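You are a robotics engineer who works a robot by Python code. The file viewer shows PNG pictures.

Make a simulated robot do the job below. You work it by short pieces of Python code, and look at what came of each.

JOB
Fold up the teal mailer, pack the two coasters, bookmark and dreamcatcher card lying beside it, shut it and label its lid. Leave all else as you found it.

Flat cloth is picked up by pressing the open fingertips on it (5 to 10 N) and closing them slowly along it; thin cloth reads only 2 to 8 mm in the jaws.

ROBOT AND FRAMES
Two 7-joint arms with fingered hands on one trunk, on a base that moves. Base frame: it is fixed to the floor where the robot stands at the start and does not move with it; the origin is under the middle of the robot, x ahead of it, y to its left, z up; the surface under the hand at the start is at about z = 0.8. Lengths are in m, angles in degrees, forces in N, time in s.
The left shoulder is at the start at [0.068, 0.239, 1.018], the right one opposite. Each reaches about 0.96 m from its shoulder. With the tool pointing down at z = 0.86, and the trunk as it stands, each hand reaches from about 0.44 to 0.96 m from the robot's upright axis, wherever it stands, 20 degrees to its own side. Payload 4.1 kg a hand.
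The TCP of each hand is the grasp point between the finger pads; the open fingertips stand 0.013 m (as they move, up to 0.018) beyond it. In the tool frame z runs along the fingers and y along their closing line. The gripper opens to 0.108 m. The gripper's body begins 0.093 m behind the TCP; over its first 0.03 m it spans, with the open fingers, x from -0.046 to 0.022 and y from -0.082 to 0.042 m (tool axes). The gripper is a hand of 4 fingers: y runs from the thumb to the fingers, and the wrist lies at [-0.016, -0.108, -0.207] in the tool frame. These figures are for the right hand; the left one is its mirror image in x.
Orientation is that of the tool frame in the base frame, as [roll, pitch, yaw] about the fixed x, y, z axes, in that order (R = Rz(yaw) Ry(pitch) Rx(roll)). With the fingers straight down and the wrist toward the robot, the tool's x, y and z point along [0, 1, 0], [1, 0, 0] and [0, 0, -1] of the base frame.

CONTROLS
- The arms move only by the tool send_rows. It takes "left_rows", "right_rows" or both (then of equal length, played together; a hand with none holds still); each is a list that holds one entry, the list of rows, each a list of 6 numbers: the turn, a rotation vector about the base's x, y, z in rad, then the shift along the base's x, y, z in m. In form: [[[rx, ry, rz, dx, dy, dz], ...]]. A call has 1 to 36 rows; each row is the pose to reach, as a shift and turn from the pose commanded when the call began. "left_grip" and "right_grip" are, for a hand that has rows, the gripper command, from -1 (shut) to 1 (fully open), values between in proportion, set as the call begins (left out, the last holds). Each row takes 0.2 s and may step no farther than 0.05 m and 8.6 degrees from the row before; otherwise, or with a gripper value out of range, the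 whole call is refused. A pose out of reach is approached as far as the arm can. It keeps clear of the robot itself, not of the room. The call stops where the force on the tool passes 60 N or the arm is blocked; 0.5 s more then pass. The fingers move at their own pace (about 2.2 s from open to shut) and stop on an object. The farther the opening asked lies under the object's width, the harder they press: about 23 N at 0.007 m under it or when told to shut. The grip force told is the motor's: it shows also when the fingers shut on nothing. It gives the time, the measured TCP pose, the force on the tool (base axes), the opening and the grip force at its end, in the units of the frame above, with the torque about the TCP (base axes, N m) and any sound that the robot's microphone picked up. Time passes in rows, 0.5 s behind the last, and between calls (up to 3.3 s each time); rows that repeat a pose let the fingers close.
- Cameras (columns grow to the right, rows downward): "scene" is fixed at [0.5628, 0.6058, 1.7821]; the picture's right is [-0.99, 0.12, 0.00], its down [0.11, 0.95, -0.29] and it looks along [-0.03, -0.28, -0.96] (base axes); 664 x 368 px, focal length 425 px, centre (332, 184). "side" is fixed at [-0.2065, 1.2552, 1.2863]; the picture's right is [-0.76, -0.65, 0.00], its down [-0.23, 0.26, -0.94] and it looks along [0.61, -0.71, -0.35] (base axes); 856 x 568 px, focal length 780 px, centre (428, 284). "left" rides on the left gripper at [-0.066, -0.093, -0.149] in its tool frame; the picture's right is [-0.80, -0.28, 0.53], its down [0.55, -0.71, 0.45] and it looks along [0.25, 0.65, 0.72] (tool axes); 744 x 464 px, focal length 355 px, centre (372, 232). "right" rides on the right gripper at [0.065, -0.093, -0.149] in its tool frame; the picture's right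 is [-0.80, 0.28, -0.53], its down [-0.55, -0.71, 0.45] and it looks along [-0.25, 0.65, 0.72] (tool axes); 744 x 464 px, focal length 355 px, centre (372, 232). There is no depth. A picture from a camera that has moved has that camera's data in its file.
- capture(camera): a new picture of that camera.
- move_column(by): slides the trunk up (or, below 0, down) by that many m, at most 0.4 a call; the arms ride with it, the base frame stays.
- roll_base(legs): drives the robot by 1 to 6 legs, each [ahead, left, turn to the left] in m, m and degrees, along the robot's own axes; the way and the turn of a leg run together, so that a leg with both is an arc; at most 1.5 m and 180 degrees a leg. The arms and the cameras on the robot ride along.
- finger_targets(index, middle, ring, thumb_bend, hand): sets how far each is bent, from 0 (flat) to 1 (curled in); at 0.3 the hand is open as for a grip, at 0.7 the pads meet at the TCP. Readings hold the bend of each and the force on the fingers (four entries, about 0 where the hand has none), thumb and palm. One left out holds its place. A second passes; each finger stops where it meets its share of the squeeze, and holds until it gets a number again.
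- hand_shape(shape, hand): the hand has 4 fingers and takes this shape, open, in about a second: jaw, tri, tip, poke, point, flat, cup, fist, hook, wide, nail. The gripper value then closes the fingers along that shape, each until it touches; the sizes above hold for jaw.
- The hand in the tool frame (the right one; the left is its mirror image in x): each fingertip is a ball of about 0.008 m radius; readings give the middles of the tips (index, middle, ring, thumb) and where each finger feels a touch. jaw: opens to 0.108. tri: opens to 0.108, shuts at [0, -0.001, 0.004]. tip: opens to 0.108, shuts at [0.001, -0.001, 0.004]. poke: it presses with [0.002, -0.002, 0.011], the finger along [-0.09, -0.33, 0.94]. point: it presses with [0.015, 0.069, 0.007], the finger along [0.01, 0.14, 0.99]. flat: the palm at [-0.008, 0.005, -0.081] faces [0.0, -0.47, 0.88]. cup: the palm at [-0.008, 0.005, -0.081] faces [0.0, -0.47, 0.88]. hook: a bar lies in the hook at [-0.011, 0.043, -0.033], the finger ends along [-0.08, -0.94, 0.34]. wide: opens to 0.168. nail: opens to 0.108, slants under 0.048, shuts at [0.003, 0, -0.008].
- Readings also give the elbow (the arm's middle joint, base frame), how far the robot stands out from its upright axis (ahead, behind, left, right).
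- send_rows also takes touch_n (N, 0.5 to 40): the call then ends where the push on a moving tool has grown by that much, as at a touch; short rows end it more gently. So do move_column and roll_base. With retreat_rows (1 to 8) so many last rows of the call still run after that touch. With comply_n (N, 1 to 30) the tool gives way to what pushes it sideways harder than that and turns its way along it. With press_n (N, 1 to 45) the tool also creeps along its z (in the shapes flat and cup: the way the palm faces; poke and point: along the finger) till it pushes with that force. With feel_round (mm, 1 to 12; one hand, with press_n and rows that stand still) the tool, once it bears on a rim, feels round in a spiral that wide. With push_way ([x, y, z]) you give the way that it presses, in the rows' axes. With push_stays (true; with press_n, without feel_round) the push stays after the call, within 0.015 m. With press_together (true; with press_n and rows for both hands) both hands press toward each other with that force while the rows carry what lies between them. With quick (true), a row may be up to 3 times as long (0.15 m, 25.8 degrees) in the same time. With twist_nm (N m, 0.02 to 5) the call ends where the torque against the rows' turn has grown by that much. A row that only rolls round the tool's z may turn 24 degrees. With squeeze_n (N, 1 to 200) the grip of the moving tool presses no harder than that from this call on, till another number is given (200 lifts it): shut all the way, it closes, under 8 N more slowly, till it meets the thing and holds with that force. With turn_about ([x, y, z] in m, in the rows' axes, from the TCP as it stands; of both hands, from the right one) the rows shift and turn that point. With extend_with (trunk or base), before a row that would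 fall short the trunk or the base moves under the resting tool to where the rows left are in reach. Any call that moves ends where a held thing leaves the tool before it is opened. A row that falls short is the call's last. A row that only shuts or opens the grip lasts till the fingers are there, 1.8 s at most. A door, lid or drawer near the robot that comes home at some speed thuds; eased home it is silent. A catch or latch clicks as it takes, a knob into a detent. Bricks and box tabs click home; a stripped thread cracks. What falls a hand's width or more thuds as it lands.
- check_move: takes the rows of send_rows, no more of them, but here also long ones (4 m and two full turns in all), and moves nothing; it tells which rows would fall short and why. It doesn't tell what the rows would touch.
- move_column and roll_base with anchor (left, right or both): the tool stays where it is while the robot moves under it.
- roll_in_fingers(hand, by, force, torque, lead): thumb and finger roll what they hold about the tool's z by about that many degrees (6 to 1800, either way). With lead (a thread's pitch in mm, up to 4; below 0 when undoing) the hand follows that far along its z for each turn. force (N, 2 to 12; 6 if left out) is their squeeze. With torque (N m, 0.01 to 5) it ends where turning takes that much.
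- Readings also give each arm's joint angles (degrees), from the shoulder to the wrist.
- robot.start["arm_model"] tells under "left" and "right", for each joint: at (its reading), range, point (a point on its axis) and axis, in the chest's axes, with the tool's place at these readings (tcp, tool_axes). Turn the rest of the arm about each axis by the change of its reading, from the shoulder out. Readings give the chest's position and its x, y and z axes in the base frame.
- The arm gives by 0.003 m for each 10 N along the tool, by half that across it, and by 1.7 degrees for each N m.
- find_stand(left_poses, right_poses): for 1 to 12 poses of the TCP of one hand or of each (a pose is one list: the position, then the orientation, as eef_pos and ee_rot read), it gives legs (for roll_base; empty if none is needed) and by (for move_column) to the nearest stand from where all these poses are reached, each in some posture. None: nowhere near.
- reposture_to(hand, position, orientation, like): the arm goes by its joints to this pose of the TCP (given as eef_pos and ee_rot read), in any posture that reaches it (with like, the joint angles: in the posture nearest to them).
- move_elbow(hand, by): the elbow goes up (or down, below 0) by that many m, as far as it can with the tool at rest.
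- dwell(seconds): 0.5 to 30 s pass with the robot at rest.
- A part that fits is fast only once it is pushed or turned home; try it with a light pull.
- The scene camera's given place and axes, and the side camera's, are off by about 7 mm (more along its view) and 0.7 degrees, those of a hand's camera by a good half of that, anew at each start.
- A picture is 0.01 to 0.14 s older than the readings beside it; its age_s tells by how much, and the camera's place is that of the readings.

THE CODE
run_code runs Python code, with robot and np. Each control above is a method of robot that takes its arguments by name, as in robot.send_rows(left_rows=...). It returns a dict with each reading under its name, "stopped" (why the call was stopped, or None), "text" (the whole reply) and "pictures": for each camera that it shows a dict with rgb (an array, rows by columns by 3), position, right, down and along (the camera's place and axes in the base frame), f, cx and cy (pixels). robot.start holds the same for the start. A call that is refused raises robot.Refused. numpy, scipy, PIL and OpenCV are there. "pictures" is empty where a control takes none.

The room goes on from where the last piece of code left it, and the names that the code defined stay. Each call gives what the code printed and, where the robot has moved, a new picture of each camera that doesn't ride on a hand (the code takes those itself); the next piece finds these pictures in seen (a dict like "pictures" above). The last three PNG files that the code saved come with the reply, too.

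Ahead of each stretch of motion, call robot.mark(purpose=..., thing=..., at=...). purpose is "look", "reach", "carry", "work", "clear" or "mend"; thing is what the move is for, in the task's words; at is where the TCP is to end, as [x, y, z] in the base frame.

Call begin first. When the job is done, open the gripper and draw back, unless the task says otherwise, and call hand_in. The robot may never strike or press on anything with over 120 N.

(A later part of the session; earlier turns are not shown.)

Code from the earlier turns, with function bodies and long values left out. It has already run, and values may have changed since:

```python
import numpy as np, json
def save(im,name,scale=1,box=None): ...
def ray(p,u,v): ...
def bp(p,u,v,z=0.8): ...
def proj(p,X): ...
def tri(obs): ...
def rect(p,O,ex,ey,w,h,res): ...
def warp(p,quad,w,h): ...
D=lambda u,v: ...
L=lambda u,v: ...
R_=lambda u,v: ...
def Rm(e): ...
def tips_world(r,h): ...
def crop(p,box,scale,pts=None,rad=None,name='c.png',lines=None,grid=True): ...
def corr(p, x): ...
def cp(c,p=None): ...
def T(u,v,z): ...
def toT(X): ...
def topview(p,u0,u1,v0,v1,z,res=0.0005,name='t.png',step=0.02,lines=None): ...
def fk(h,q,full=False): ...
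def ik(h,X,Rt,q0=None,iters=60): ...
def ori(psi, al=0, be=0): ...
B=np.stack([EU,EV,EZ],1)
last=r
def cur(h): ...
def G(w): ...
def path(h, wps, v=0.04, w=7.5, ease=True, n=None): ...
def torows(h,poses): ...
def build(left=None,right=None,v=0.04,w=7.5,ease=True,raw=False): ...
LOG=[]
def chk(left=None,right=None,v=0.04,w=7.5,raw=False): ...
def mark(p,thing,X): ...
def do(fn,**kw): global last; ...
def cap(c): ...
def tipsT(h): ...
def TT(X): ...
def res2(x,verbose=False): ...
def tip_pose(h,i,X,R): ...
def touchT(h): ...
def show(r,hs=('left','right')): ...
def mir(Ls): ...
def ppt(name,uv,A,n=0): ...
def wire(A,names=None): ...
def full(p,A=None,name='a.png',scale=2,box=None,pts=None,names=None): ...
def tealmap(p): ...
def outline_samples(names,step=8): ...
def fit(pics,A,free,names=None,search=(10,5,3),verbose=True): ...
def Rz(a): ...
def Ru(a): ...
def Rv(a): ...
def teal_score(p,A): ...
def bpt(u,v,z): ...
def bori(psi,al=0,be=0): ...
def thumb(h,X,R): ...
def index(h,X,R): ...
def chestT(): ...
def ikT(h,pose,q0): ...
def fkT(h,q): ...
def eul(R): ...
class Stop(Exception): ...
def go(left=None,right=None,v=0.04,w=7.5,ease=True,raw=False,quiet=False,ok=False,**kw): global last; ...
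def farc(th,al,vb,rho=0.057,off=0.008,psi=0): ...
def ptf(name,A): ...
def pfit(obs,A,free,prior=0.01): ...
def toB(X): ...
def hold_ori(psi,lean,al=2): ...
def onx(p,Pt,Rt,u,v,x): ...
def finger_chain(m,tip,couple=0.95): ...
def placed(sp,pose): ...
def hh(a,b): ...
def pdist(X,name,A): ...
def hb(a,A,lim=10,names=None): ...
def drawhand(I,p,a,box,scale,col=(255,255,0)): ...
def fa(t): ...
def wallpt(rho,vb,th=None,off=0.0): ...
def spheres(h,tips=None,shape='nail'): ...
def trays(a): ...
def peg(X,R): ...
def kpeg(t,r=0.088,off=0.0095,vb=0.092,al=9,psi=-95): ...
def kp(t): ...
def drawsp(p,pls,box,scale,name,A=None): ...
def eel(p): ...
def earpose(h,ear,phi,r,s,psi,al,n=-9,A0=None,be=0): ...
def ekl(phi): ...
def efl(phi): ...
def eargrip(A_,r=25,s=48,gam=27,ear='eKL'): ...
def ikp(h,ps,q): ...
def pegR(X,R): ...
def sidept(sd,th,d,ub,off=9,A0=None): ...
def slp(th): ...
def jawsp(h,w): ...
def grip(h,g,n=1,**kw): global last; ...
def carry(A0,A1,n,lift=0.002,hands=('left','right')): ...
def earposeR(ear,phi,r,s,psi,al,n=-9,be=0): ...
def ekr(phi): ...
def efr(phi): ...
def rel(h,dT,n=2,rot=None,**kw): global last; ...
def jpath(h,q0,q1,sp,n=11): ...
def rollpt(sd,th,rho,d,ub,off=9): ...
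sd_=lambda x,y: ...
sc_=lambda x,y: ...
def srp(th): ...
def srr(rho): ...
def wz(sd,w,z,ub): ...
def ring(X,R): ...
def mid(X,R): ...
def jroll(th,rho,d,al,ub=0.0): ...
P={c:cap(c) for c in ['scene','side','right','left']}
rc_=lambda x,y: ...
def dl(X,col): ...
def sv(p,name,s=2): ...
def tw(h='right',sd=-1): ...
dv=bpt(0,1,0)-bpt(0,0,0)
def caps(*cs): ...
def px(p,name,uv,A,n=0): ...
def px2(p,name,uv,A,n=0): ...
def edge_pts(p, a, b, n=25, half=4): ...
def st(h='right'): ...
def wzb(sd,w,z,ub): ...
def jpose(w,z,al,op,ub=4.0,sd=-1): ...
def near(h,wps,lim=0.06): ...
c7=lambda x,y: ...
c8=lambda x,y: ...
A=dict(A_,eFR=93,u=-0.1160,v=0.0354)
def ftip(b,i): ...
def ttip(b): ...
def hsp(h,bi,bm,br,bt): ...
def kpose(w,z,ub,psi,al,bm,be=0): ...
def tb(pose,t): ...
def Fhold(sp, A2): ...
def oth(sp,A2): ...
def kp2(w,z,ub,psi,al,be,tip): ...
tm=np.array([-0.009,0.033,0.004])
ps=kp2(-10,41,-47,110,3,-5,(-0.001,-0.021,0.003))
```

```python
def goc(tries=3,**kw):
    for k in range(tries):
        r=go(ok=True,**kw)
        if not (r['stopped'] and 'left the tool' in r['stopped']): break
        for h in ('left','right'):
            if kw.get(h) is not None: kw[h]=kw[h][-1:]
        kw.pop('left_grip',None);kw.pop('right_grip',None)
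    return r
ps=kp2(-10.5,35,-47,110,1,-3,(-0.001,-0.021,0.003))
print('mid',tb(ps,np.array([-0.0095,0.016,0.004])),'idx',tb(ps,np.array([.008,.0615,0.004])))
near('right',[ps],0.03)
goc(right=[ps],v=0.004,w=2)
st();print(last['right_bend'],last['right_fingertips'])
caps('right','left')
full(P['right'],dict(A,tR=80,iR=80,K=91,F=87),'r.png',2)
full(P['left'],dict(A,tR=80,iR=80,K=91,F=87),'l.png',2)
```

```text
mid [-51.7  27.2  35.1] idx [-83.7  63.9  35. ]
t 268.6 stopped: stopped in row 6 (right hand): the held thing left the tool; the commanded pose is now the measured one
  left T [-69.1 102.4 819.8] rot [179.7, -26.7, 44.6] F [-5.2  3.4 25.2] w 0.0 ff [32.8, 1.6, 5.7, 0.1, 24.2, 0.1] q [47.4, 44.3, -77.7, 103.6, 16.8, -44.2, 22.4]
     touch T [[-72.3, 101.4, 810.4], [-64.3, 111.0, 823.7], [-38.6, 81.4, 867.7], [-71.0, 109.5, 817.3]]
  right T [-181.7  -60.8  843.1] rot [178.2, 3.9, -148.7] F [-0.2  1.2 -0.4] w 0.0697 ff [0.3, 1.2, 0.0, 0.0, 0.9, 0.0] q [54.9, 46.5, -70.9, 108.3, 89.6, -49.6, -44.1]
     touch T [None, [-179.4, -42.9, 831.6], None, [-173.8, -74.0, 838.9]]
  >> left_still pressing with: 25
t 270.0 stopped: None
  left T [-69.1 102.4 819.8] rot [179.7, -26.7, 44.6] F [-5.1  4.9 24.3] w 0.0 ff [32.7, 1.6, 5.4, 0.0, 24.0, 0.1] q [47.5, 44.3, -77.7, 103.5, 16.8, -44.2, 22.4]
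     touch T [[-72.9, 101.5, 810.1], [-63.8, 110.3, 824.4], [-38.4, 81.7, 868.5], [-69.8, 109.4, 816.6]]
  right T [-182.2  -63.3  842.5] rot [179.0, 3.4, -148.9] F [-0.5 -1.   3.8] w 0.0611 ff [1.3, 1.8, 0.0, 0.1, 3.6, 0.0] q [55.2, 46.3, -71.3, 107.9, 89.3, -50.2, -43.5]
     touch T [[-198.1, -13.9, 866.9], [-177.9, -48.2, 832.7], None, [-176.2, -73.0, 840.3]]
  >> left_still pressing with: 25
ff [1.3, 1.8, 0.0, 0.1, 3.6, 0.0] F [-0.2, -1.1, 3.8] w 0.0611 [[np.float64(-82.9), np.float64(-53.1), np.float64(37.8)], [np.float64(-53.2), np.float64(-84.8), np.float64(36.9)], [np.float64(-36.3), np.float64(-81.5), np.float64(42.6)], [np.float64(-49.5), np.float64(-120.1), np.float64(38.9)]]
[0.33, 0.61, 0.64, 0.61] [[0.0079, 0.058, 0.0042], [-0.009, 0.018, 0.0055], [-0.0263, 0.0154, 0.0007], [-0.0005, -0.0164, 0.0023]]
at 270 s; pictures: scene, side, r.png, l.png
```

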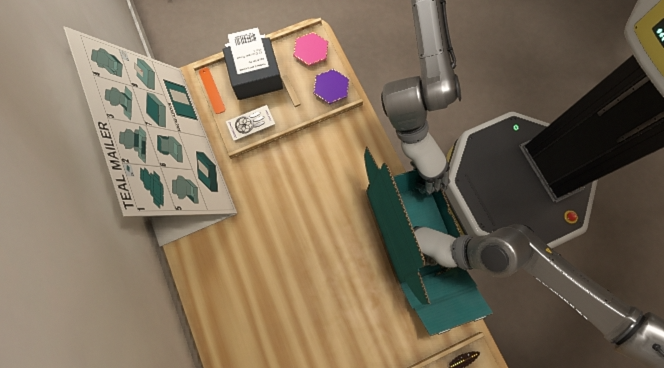

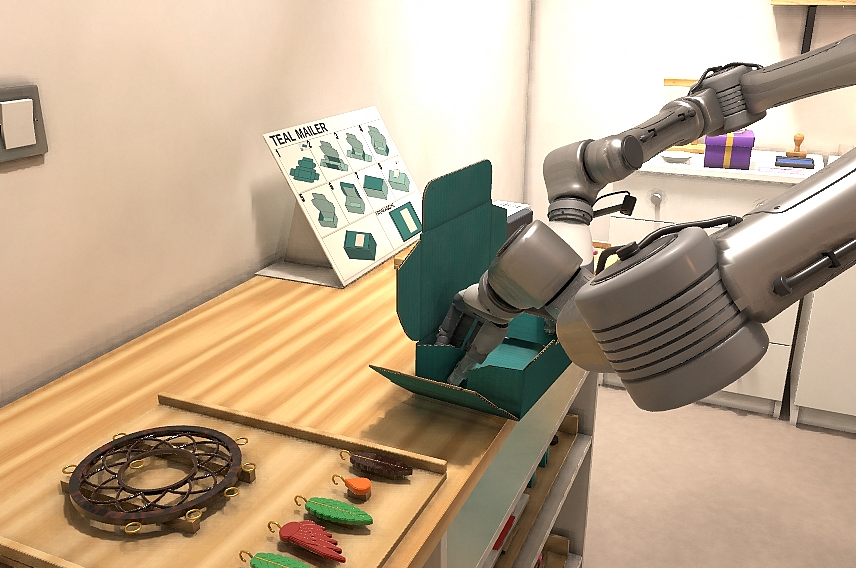

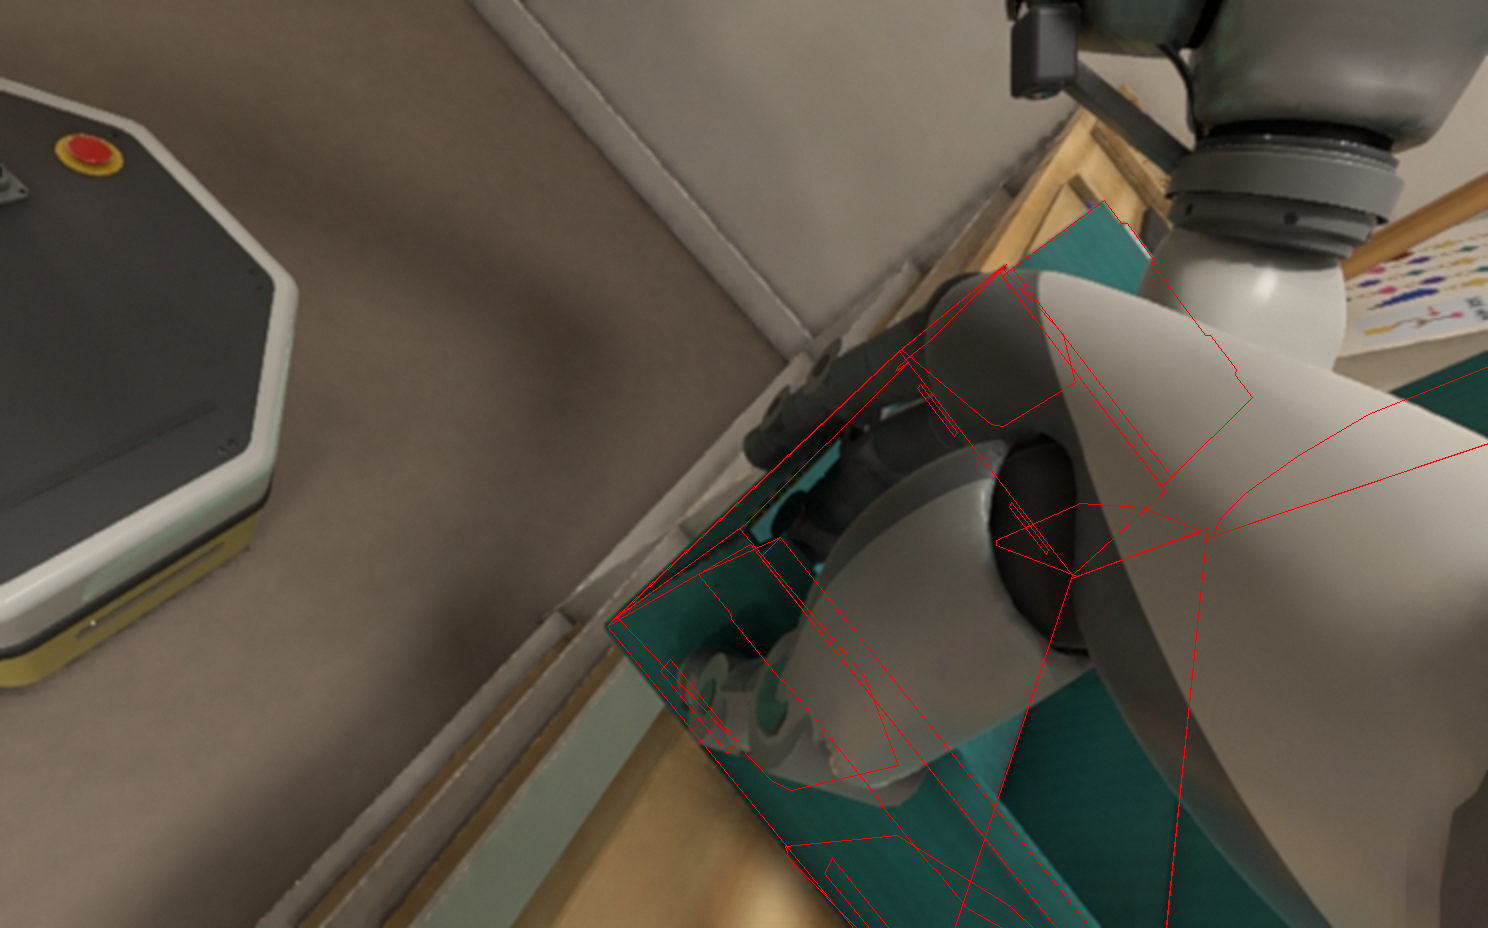

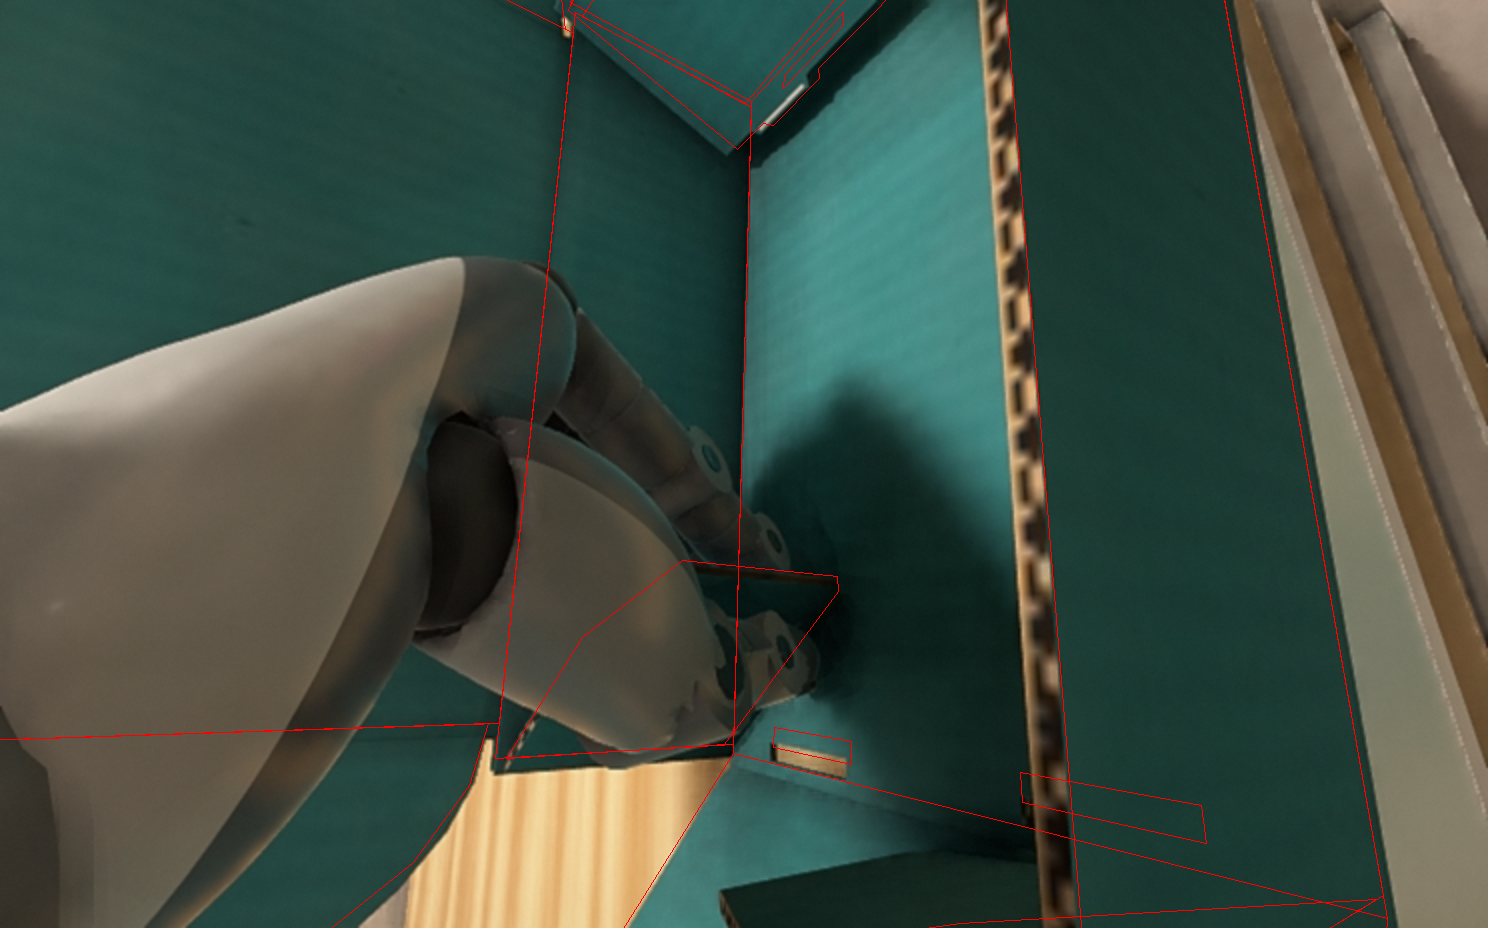

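```python
rel('right',-0.003*dv+np.array([0,0,-0.002]),n=1)
do('finger_targets',middle=0.78,ring=0.72,thumb_bend=0.65,hand='right')
st();print(last['right_bend'],last['right_fingertips']);print([l for l in last['text'].split('\n') if 'sound' in l.lower() or 'click' in l.lower() or 'heard' in l.lower()])
caps('right','left')
full(P['right'],dict(A,tR=90,iR=90,K=91,F=88),'r.png',2)
crop(P['left'],(260,0,480,130),5,name='l.png')
```

```text
t 270.7 stopped: None
  left T [-69.1 102.4 819.8] rot [179.7, -26.7, 44.6] F [-3.6  2.9 25.7] w 0.0 ff [32.6, 1.8, 5.4, 0.0, 23.9, 0.0] q [47.5, 44.3, -77.7, 103.5, 16.8, -44.2, 22.4]
     touch T [[-72.6, 101.4, 810.4], [-64.0, 110.8, 823.6], [-38.4, 81.1, 868.1], [-71.2, 109.4, 817.0]]
  right T [-182.6  -64.6  839.1] rot [179.0, 3.4, -148.9] F [-0.1  0.3  3.4] w 0.0588 ff [1.1, 2.5, 0.1, 0.0, 2.3, 0.0] q [54.9, 46.5, -71.3, 108.0, 89.2, -50.0, -43.8]
     touch T [[-198.2, -16.3, 864.7], [-178.5, -50.7, 831.6], None, [-178.2, -72.7, 836.7]]
  >> left_still pressing with: 25
t 272.0 stopped: None
  left T [-69.9 103.5 817.6] rot [179.7, -26.6, 44.8] F [-4.8  3.1 25.4] w 0.0 ff [33.1, 1.7, 4.4, 0.1, 23.8, 0.0] q [47.5, 44.3, -77.7, 103.6, 16.9, -44.3, 22.5]
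     touch T [[-74.6, 102.7, 807.8], [-65.1, 112.1, 821.4], [-52.1, 120.6, 830.7], [-72.0, 110.4, 814.8]]
  right T [-182.6  -64.2  837.3] rot [178.9, 3.3, -148.8] F [1.5 2.3 0.9] w 0.0614 ff [0.1, 4.0, 7.5, 0.0, 9.1, 0.1] q [54.9, 46.3, -71.4, 107.7, 89.3, -50.1, -44.0]
     touch T [None, [-177.1, -54.0, 830.1], [-159.7, -58.7, 836.7], [-176.9, -73.8, 834.1]]
  >> left_still pressing with: 25
ff [0.1, 4.0, 7.5, 0.0, 9.1, 0.1] F [0.8, 2.6, 0.9] w 0.0614 [[np.float64(-83.7), np.float64(-52.4), np.float64(32.5)], [np.float64(-50.5), np.float64(-90.6), np.float64(34.3)], [np.float64(-32.1), np.float64(-93.1), np.float64(41.0)], [np.float64(-50.7), np.float64(-120.8), np.float64(32.6)]]
[0.32, 0.67, 0.72, 0.64] [[0.0077, 0.0597, 0.0045], [-0.0103, 0.0124, 0.0028], [-0.0271, 0.0038, -0.0031], [0.0004, -0.0158, 0.0034]]
[]
at 272 s; pictures: scene, side, r.png, l.png
```

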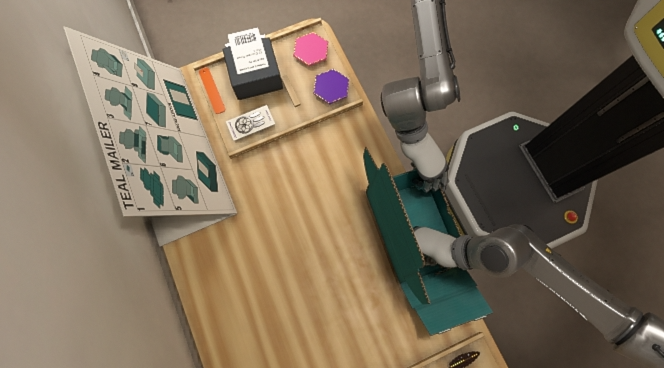

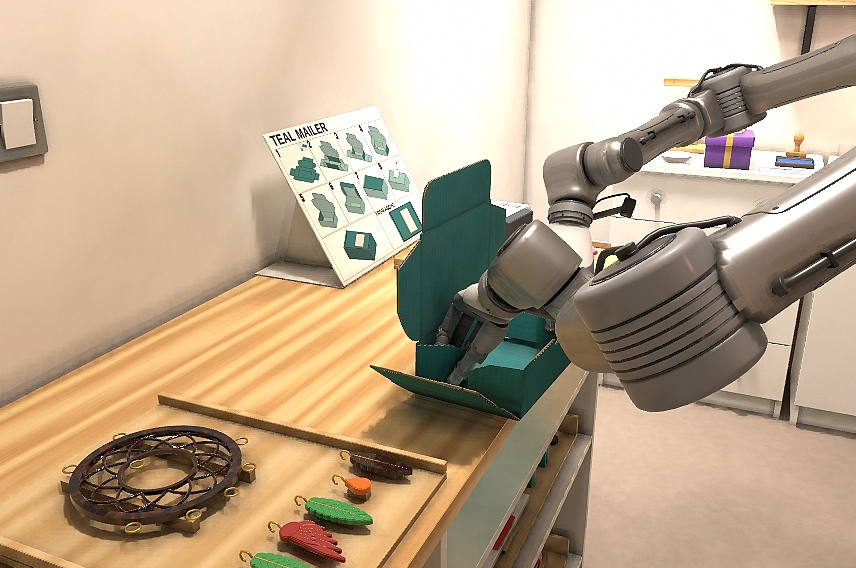

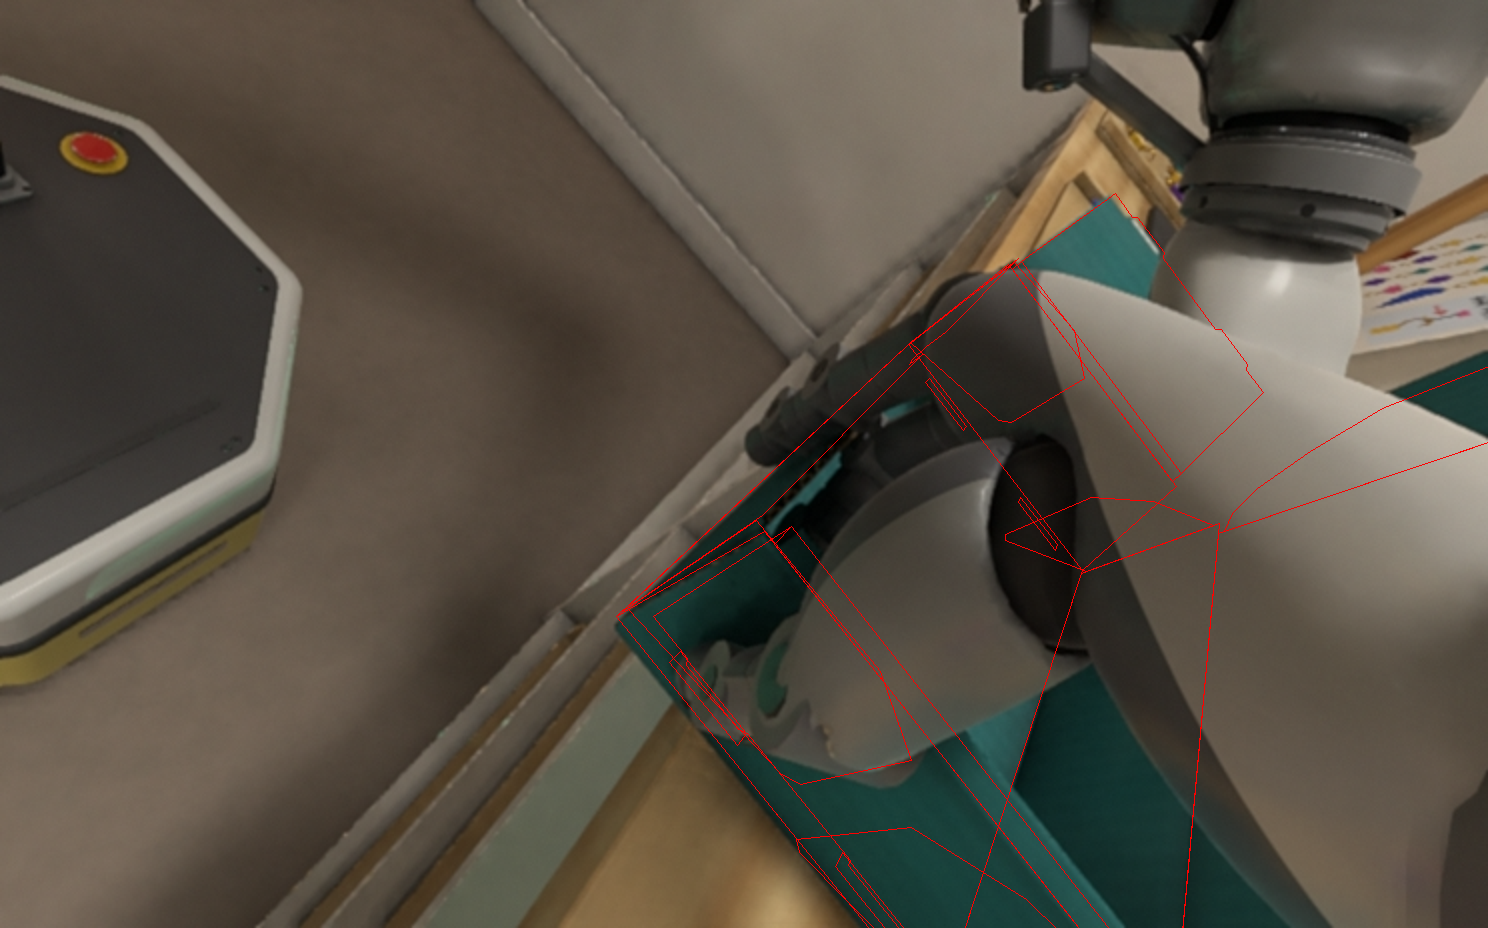

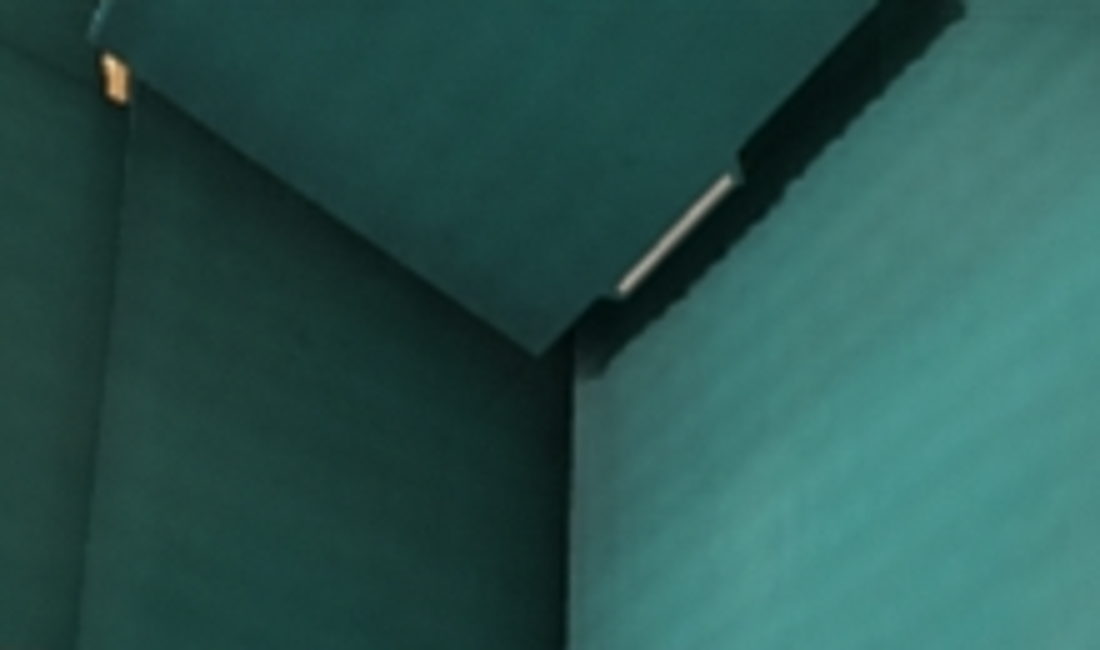

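```python
q=P['left']
c5=lambda x,y:np.array([260+x/5,y/5])
A2=dict(A,tR=85,iR=82,K=91,F=87,oR=90)
# left-camera offset from the back wall's base line and the corner
full(q,A2,'l.png',5,box=(260,0,480,130))
print(last['text'])
```

```text
time: 272.0
left_eef_pos: [0.3673, 0.5304, 0.8176]
left_ee_rot: [179.7, -26.6, 44.8]
left_contact_force: [-5.5, 1.6, 25.4]
left_mean force: [-4.34, 1.12, 25.79]
left_still pressing with: 25
left_wrist_torque: [-0.03, -0.02, -0.02]
left_gripper_width: 0.0
left_gripper_force: 23.1
left_shape: jaw
left_bend: [0.71, 0.72, 0.72, 0.67]
left_finger forces: [33.1, 1.7, 4.4, 0.1, 23.8, 0.0]
left_fingertips: [[-0.006, -0.0001, 0.0037], [0.0101, 0.0009, -0.0002], [0.0271, -0.0019, -0.0001], [-0.0002, -0.0134, 0.003]]
left_touch: [[-0.0084, -0.0015, 0.0067], [0.0091, -0.0053, 0.0003], [0.0271, -0.0068, -0.0011], [-0.0001, -0.0071, 0.0031]]
left_joint angles: [47.5, 44.3, -77.7, 103.6, 16.9, -44.3, 22.5]
left_elbow: [-0.0161, 0.771, 1.079]
right_eef_pos: [0.3081, 0.3372, 0.8373]
right_ee_rot: [178.9, 3.3, -148.8]
right_contact_force: [0.8, 2.6, 0.9]
right_mean force: [-1.06, 3.47, 0.67]
right_wrist_torque: [0.01, 0.03, 0.15]
right_gripper_width: 0.0614
right_gripper_force: 10.1
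right_shape: fingers
right_bend: [0.32, 0.67, 0.72, 0.64]
right_finger forces: [0.1, 4.0, 7.5, 0.0, 9.1, 0.1]
right_fingertips: [[0.0077, 0.0597, 0.0045], [-0.0103, 0.0124, 0.0028], [-0.0271, 0.0038, -0.0031], [0.0004, -0.0158, 0.0034]]
right_touch: [-, [-0.0074, 0.0084, 0.0078], [-0.0235, -0.0003, 0.002], [-0.0029, -0.0107, 0.0032]]
right_joint angles: [54.9, 46.3, -71.4, 107.7, 89.3, -50.1, -44.0]
right_elbow: [0.2698, -0.0789, 1.1256]
trunk travel left (down, up): [-0.76, 0.18]
robot x, y, heading: [-0.2237, 0.2426, 16.9]
stands out: [0.686, 0.289, 0.516, 0.512]
chest position: [-0.2213, 0.2425, 1.2533]
chest axes: [[0.9574, 0.2888, -0.0011], [-0.2888, 0.9574, -0.0003], [0.001, 0.0006, 1.0]]
at 272 s; pictures: l.png
```

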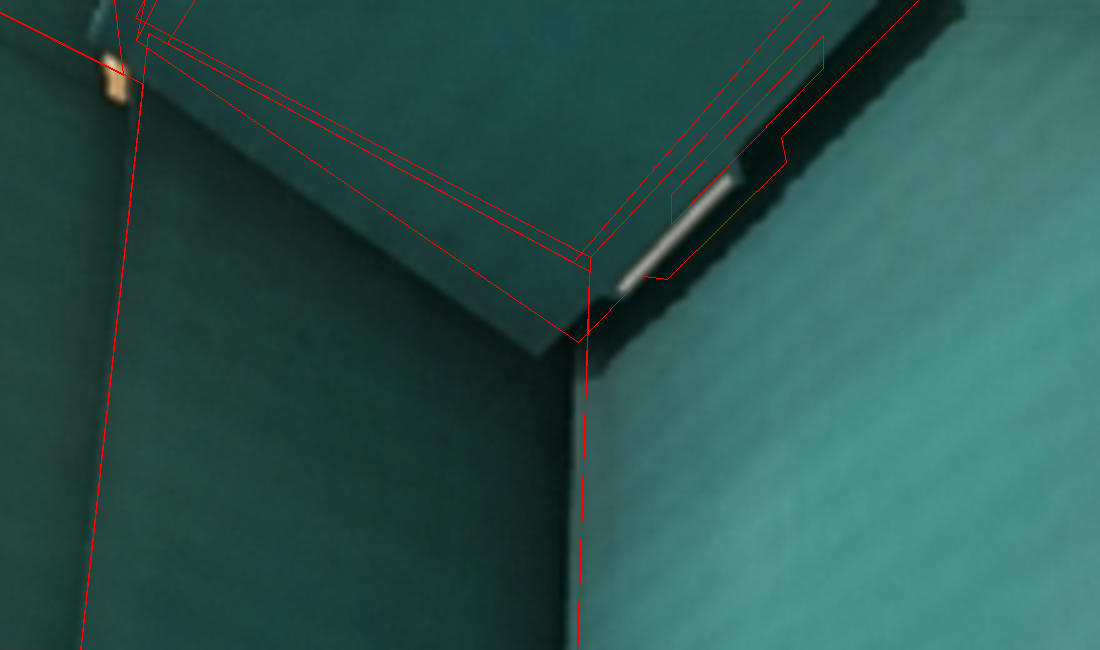

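```python
def snd(r=None):
    r=r or last
    return {k:v for k,v in r.items() if k not in ('text','pictures') and any(s in k.lower() for s in ('sound','hear','mic','click'))}
rel('right',np.array([0,0,-0.005]),n=3)
st();print(last['right_bend'],snd())
caps('left')
full(P['left'],A2,'l.png',5,box=(260,0,480,130))
```

```text
t 273.2 stopped: None
  left T [-70.  103.5 817.7] rot [179.7, -26.6, 44.8] F [-2.7  1.8 25.2] w 0.0 ff [33.1, 1.8, 3.8, 0.1, 23.5, 0.1] q [47.5, 44.3, -77.7, 103.4, 16.9, -44.2, 22.4]
     touch T [[-73.2, 101.3, 808.4], [-65.0, 111.4, 821.3], [-52.1, 121.2, 830.4], [-72.3, 109.8, 815.3]]
  right T [-182.   -64.7  835.1] rot [179.0, 3.5, -148.8] F [-0.   4.   5.6] w 0.0623 ff [0.1, 7.2, 1.4, 0.0, 3.0, 0.0] q [54.6, 46.3, -71.4, 107.6, 89.2, -49.8, -44.2]
     touch T [None, [-176.1, -54.5, 827.3], [-156.3, -60.0, 839.2], [-176.3, -74.5, 831.0]]
  >> left_still pressing with: 25
ff [0.1, 7.2, 1.4, 0.0, 3.0, 0.0] F [-1.2, 3.8, 5.6] w 0.0623 [[np.float64(-83.1), np.float64(-52.9), np.float64(30.2)], [np.float64(-49.9), np.float64(-91.1), np.float64(32.2)], [np.float64(-30.3), np.float64(-92.7), np.float64(38.9)], [np.float64(-48.9), np.float64(-122.0), np.float64(29.5)]]
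[0.32, 0.68, 0.72, 0.64] {}
at 273 s; pictures: scene, side, l.png
```

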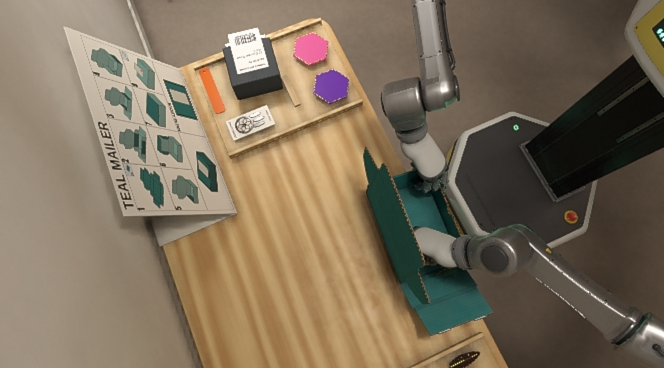

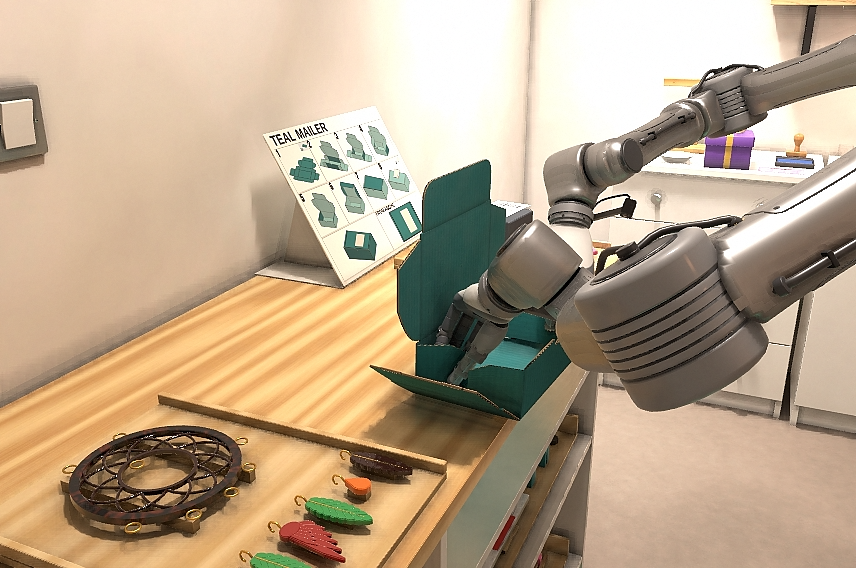

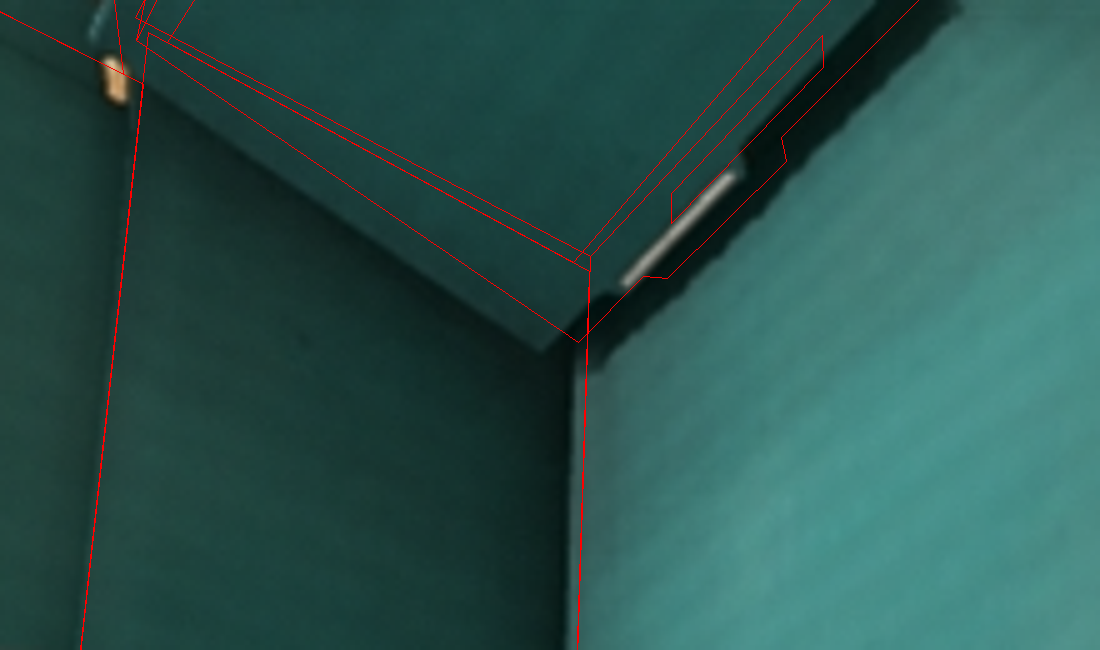

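```python
mark('work','right inner wall of the mailer',cur('right')[0])
def both(dl,dr,n=3,**kw):
    global last
    a={}
    for h,d in (('left',dl),('right',dr)):
        if d is None: continue
        d=B@np.asarray(d,float)
        a[h+'_rows']=[[[0,0,0]+[float(x) for x in d*s] for s in np.linspace(0,1,n+1)[1:]]]
    last=robot.send_rows(**a,**kw);LOG.append(last);show(last)
both([0,0,0.015],[0,0,0.002],4)
st();print(last['right_bend'],snd())
caps('left')
full(P['left'],dict(A2,K=87),'l.png',5,box=(260,0,480,130))
```

```text
t 274.5 stopped: None
  left T [-69.1 104.6 820.2] rot [-179.9, -26.3, 44.8] F [-0.9 -1.7  0.6] w 0.0 ff [22.9, 2.6, 4.3, 0.0, 21.1, 0.0] q [47.8, 44.9, -77.7, 104.6, 17.6, -45.1, 22.4]
     touch T [[-74.7, 102.2, 809.4], [-62.1, 112.5, 823.9], [-51.1, 120.4, 833.2], [-71.0, 110.3, 817.8]]
  right T [-181.2  -65.2  835.6] rot [179.0, 3.3, -148.9] F [-0.6  2.8  2.8] w 0.0608 ff [0.1, 5.1, 1.7, 0.0, 4.5, 0.0] q [54.6, 46.5, -71.4, 108.0, 88.9, -49.8, -43.8]
     touch T [None, [-176.1, -56.7, 828.8], [-155.4, -61.3, 840.1], [-176.1, -74.1, 832.1]]
ff [0.1, 5.1, 1.7, 0.0, 4.5, 0.0] F [-1.4, 2.5, 2.8] w 0.0608 [[np.float64(-81.8), np.float64(-53.4), np.float64(31.7)], [np.float64(-48.8), np.float64(-93.3), np.float64(31.5)], [np.float64(-29.4), np.float64(-93.8), np.float64(40.2)], [np.float64(-48.1), np.float64(-122.4), np.float64(30.0)]]
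[0.32, 0.69, 0.72, 0.66] {}
at 274 s; pictures: scene, side, l.png
```

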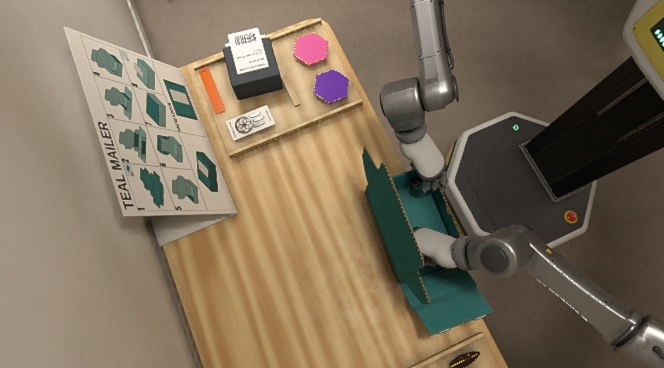

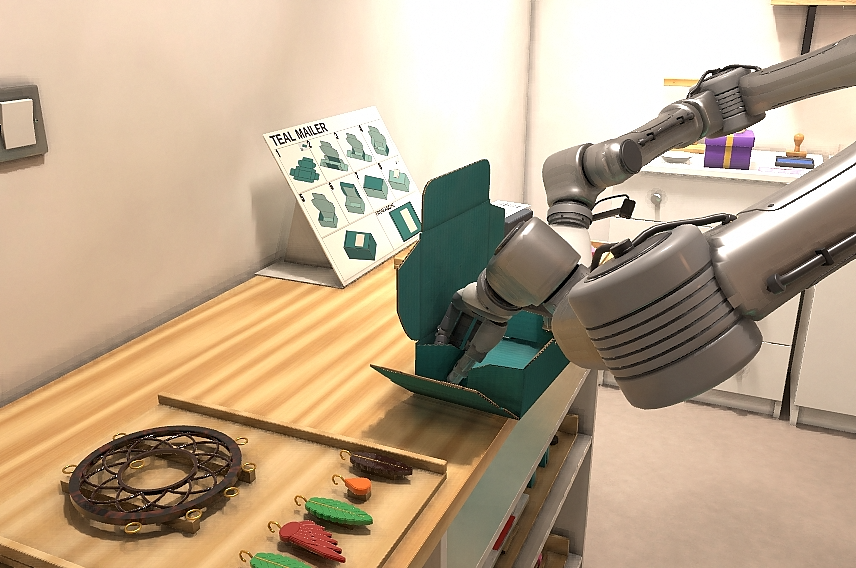

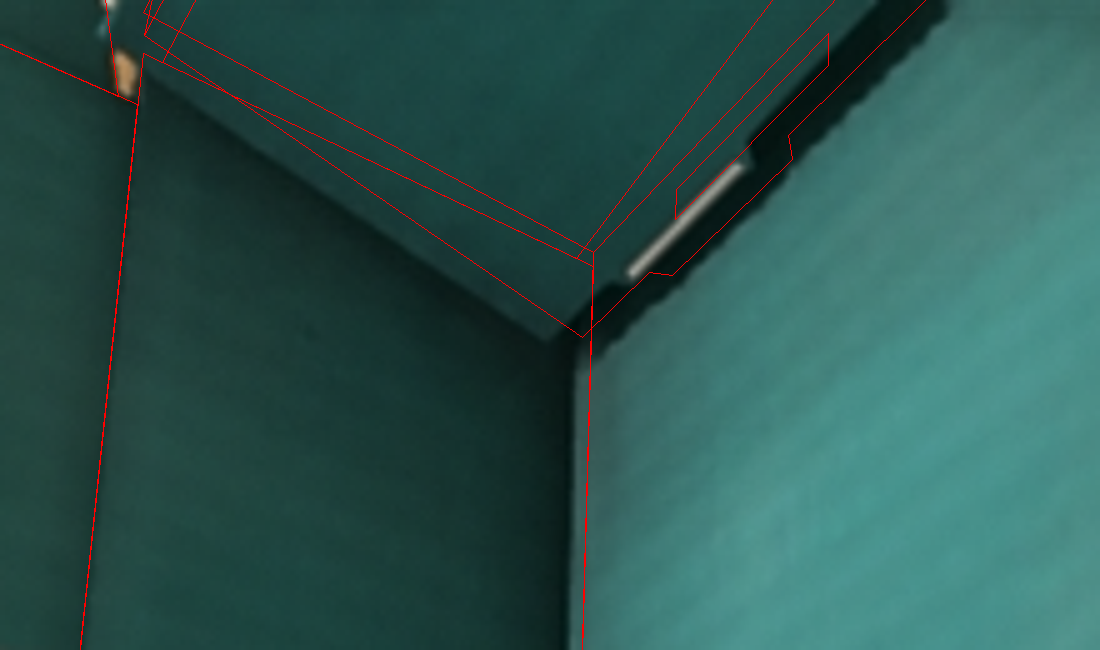

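```python
both([0.001,0,0.0045],None,3)
st();print(last['right_bend'],snd())
caps('left','right')
full(P['left'],dict(A2,K=87),'l.png',5,box=(260,0,480,130))
full(P['right'],dict(A2,K=87),'r.png',2)
```

```text
t 275.6 stopped: None
  left T [-68.7 105.4 823.8] rot [-179.5, -26.3, 44.5] F [-1.1 -2.1  0.4] w 0.0 ff [14.5, 3.7, 5.0, 0.0, 21.5, 0.1] q [48.4, 45.1, -77.8, 105.0, 18.3, -45.5, 22.2]
     touch T [[-74.8, 105.6, 816.3], [-62.3, 113.5, 827.9], [-49.2, 121.6, 836.1], [-70.7, 111.4, 820.8]]
  right T [-180.8  -65.3  835.6] rot [178.9, 3.4, -149.0] F [0.4 2.6 3.3] w 0.0615 ff [0.1, 5.9, 1.1, 0.0, 4.7, 0.0] q [54.6, 46.5, -71.4, 108.0, 88.8, -49.8, -43.8]
     touch T [None, [-175.0, -57.1, 828.3], [-155.2, -62.3, 841.0], [-175.4, -74.8, 831.6]]
ff [0.1, 5.9, 1.1, 0.0, 4.7, 0.0] F [-0.4, 2.6, 3.3] w 0.0615 [[np.float64(-81.3), np.float64(-53.4), np.float64(31.8)], [np.float64(-48.2), np.float64(-92.7), np.float64(33.5)], [np.float64(-28.8), np.float64(-94.2), np.float64(39.8)], [np.float64(-47.7), np.float64(-122.5), np.float64(30.0)]]
[0.32, 0.69, 0.72, 0.66] {}
at 276 s; pictures: scene, side, l.png, r.png
```

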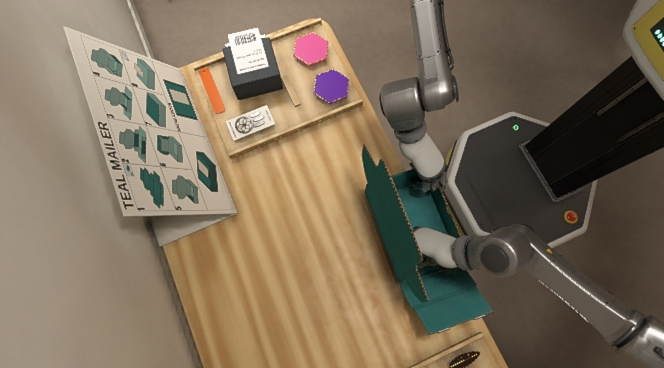

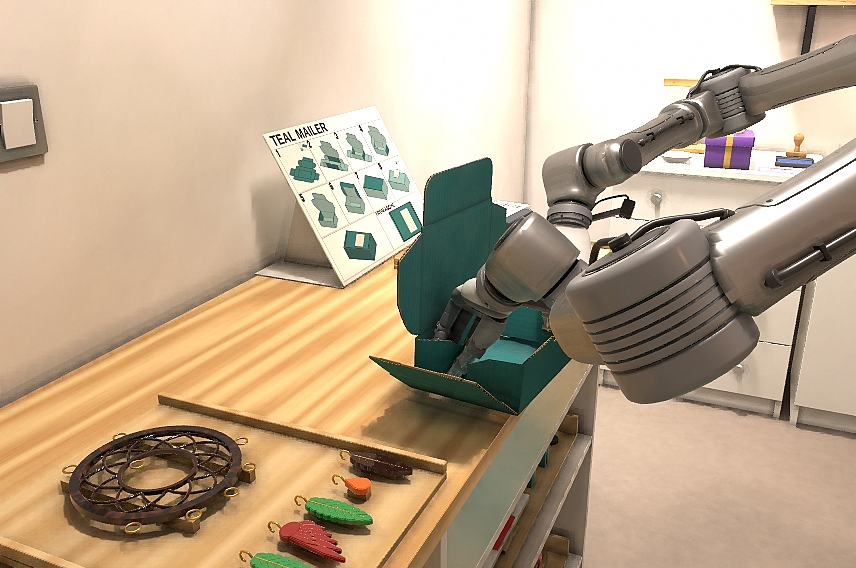

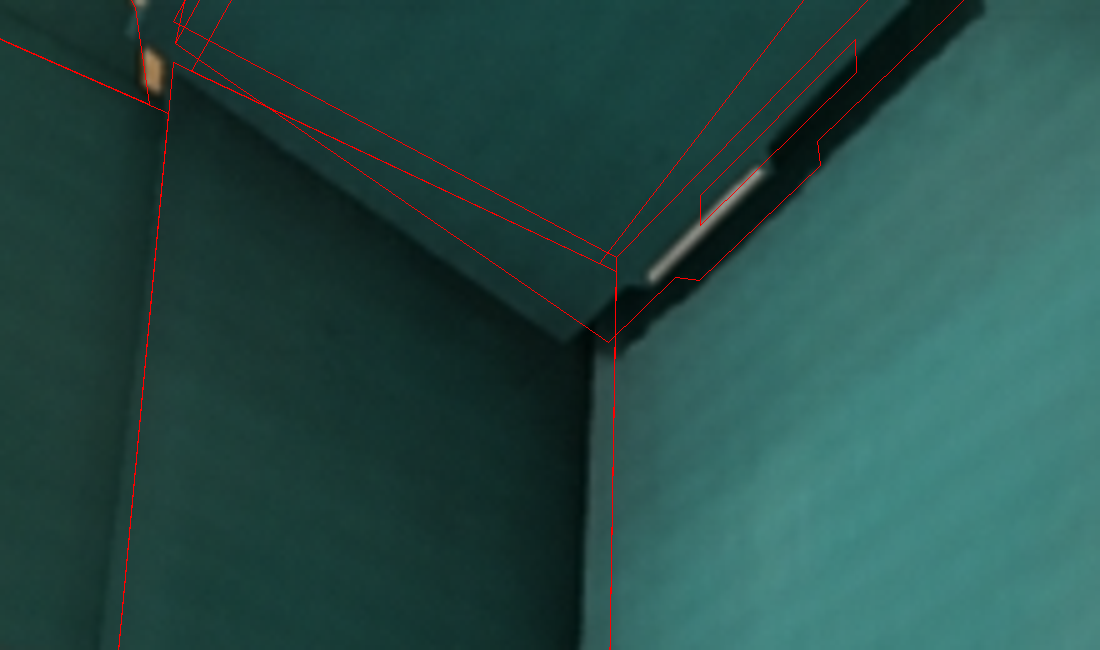

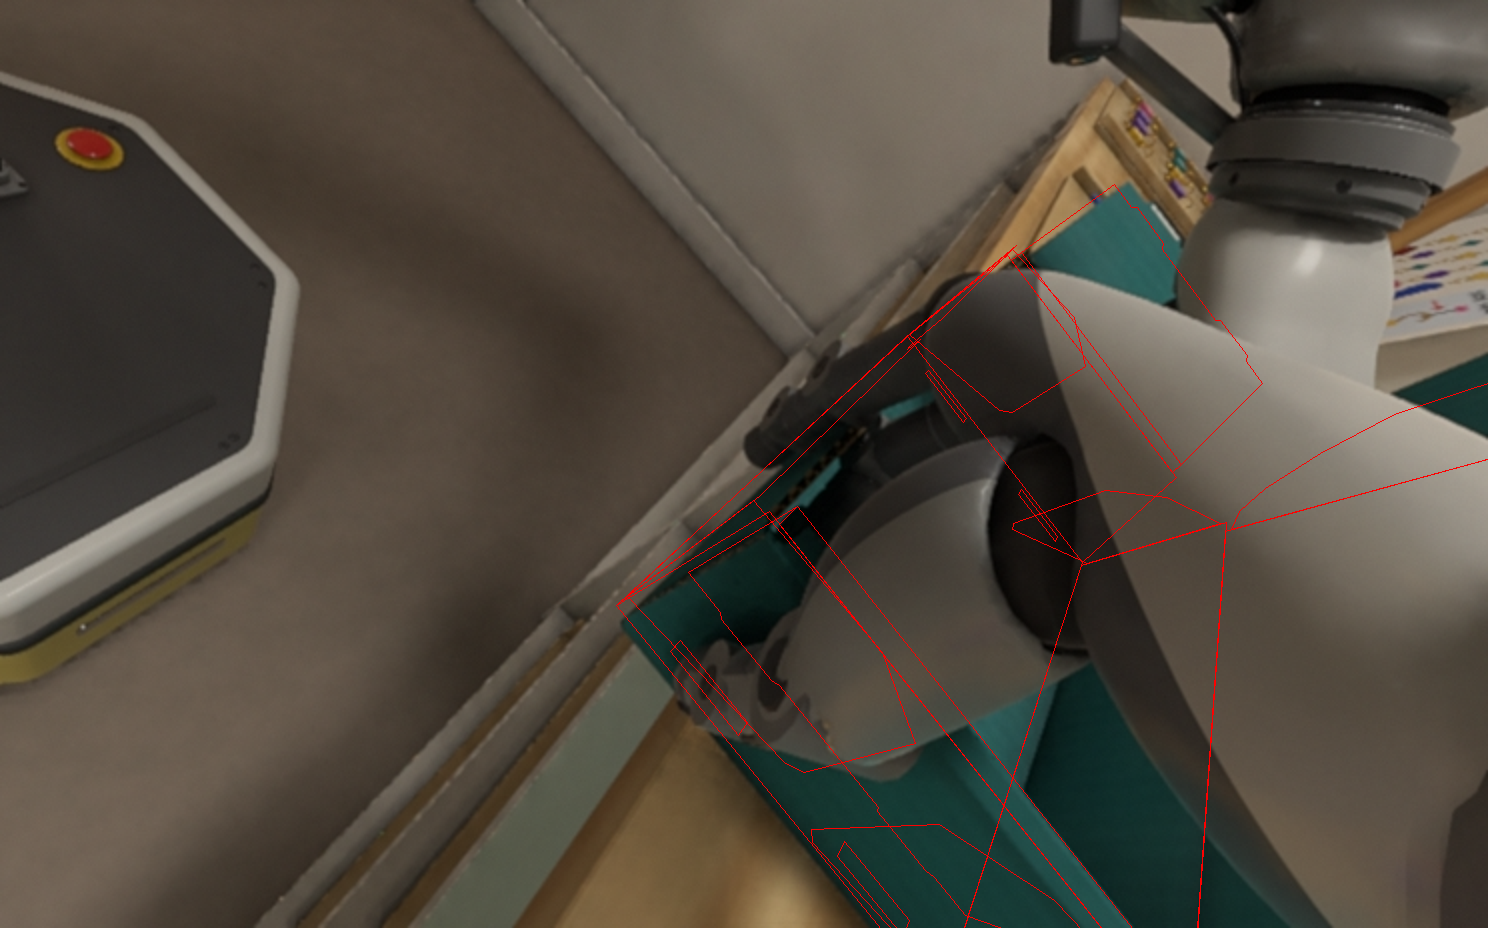

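```python
crop(P['right'],(295,215,445,345),7,name='c.png')
crop(P['right'],(440,330,600,464),7,name='r.png')
crop(seen['scene'],(380,150,460,230),12,name='s.png')
```

```text
at 276 s; pictures: c.png, r.png, s.png
```

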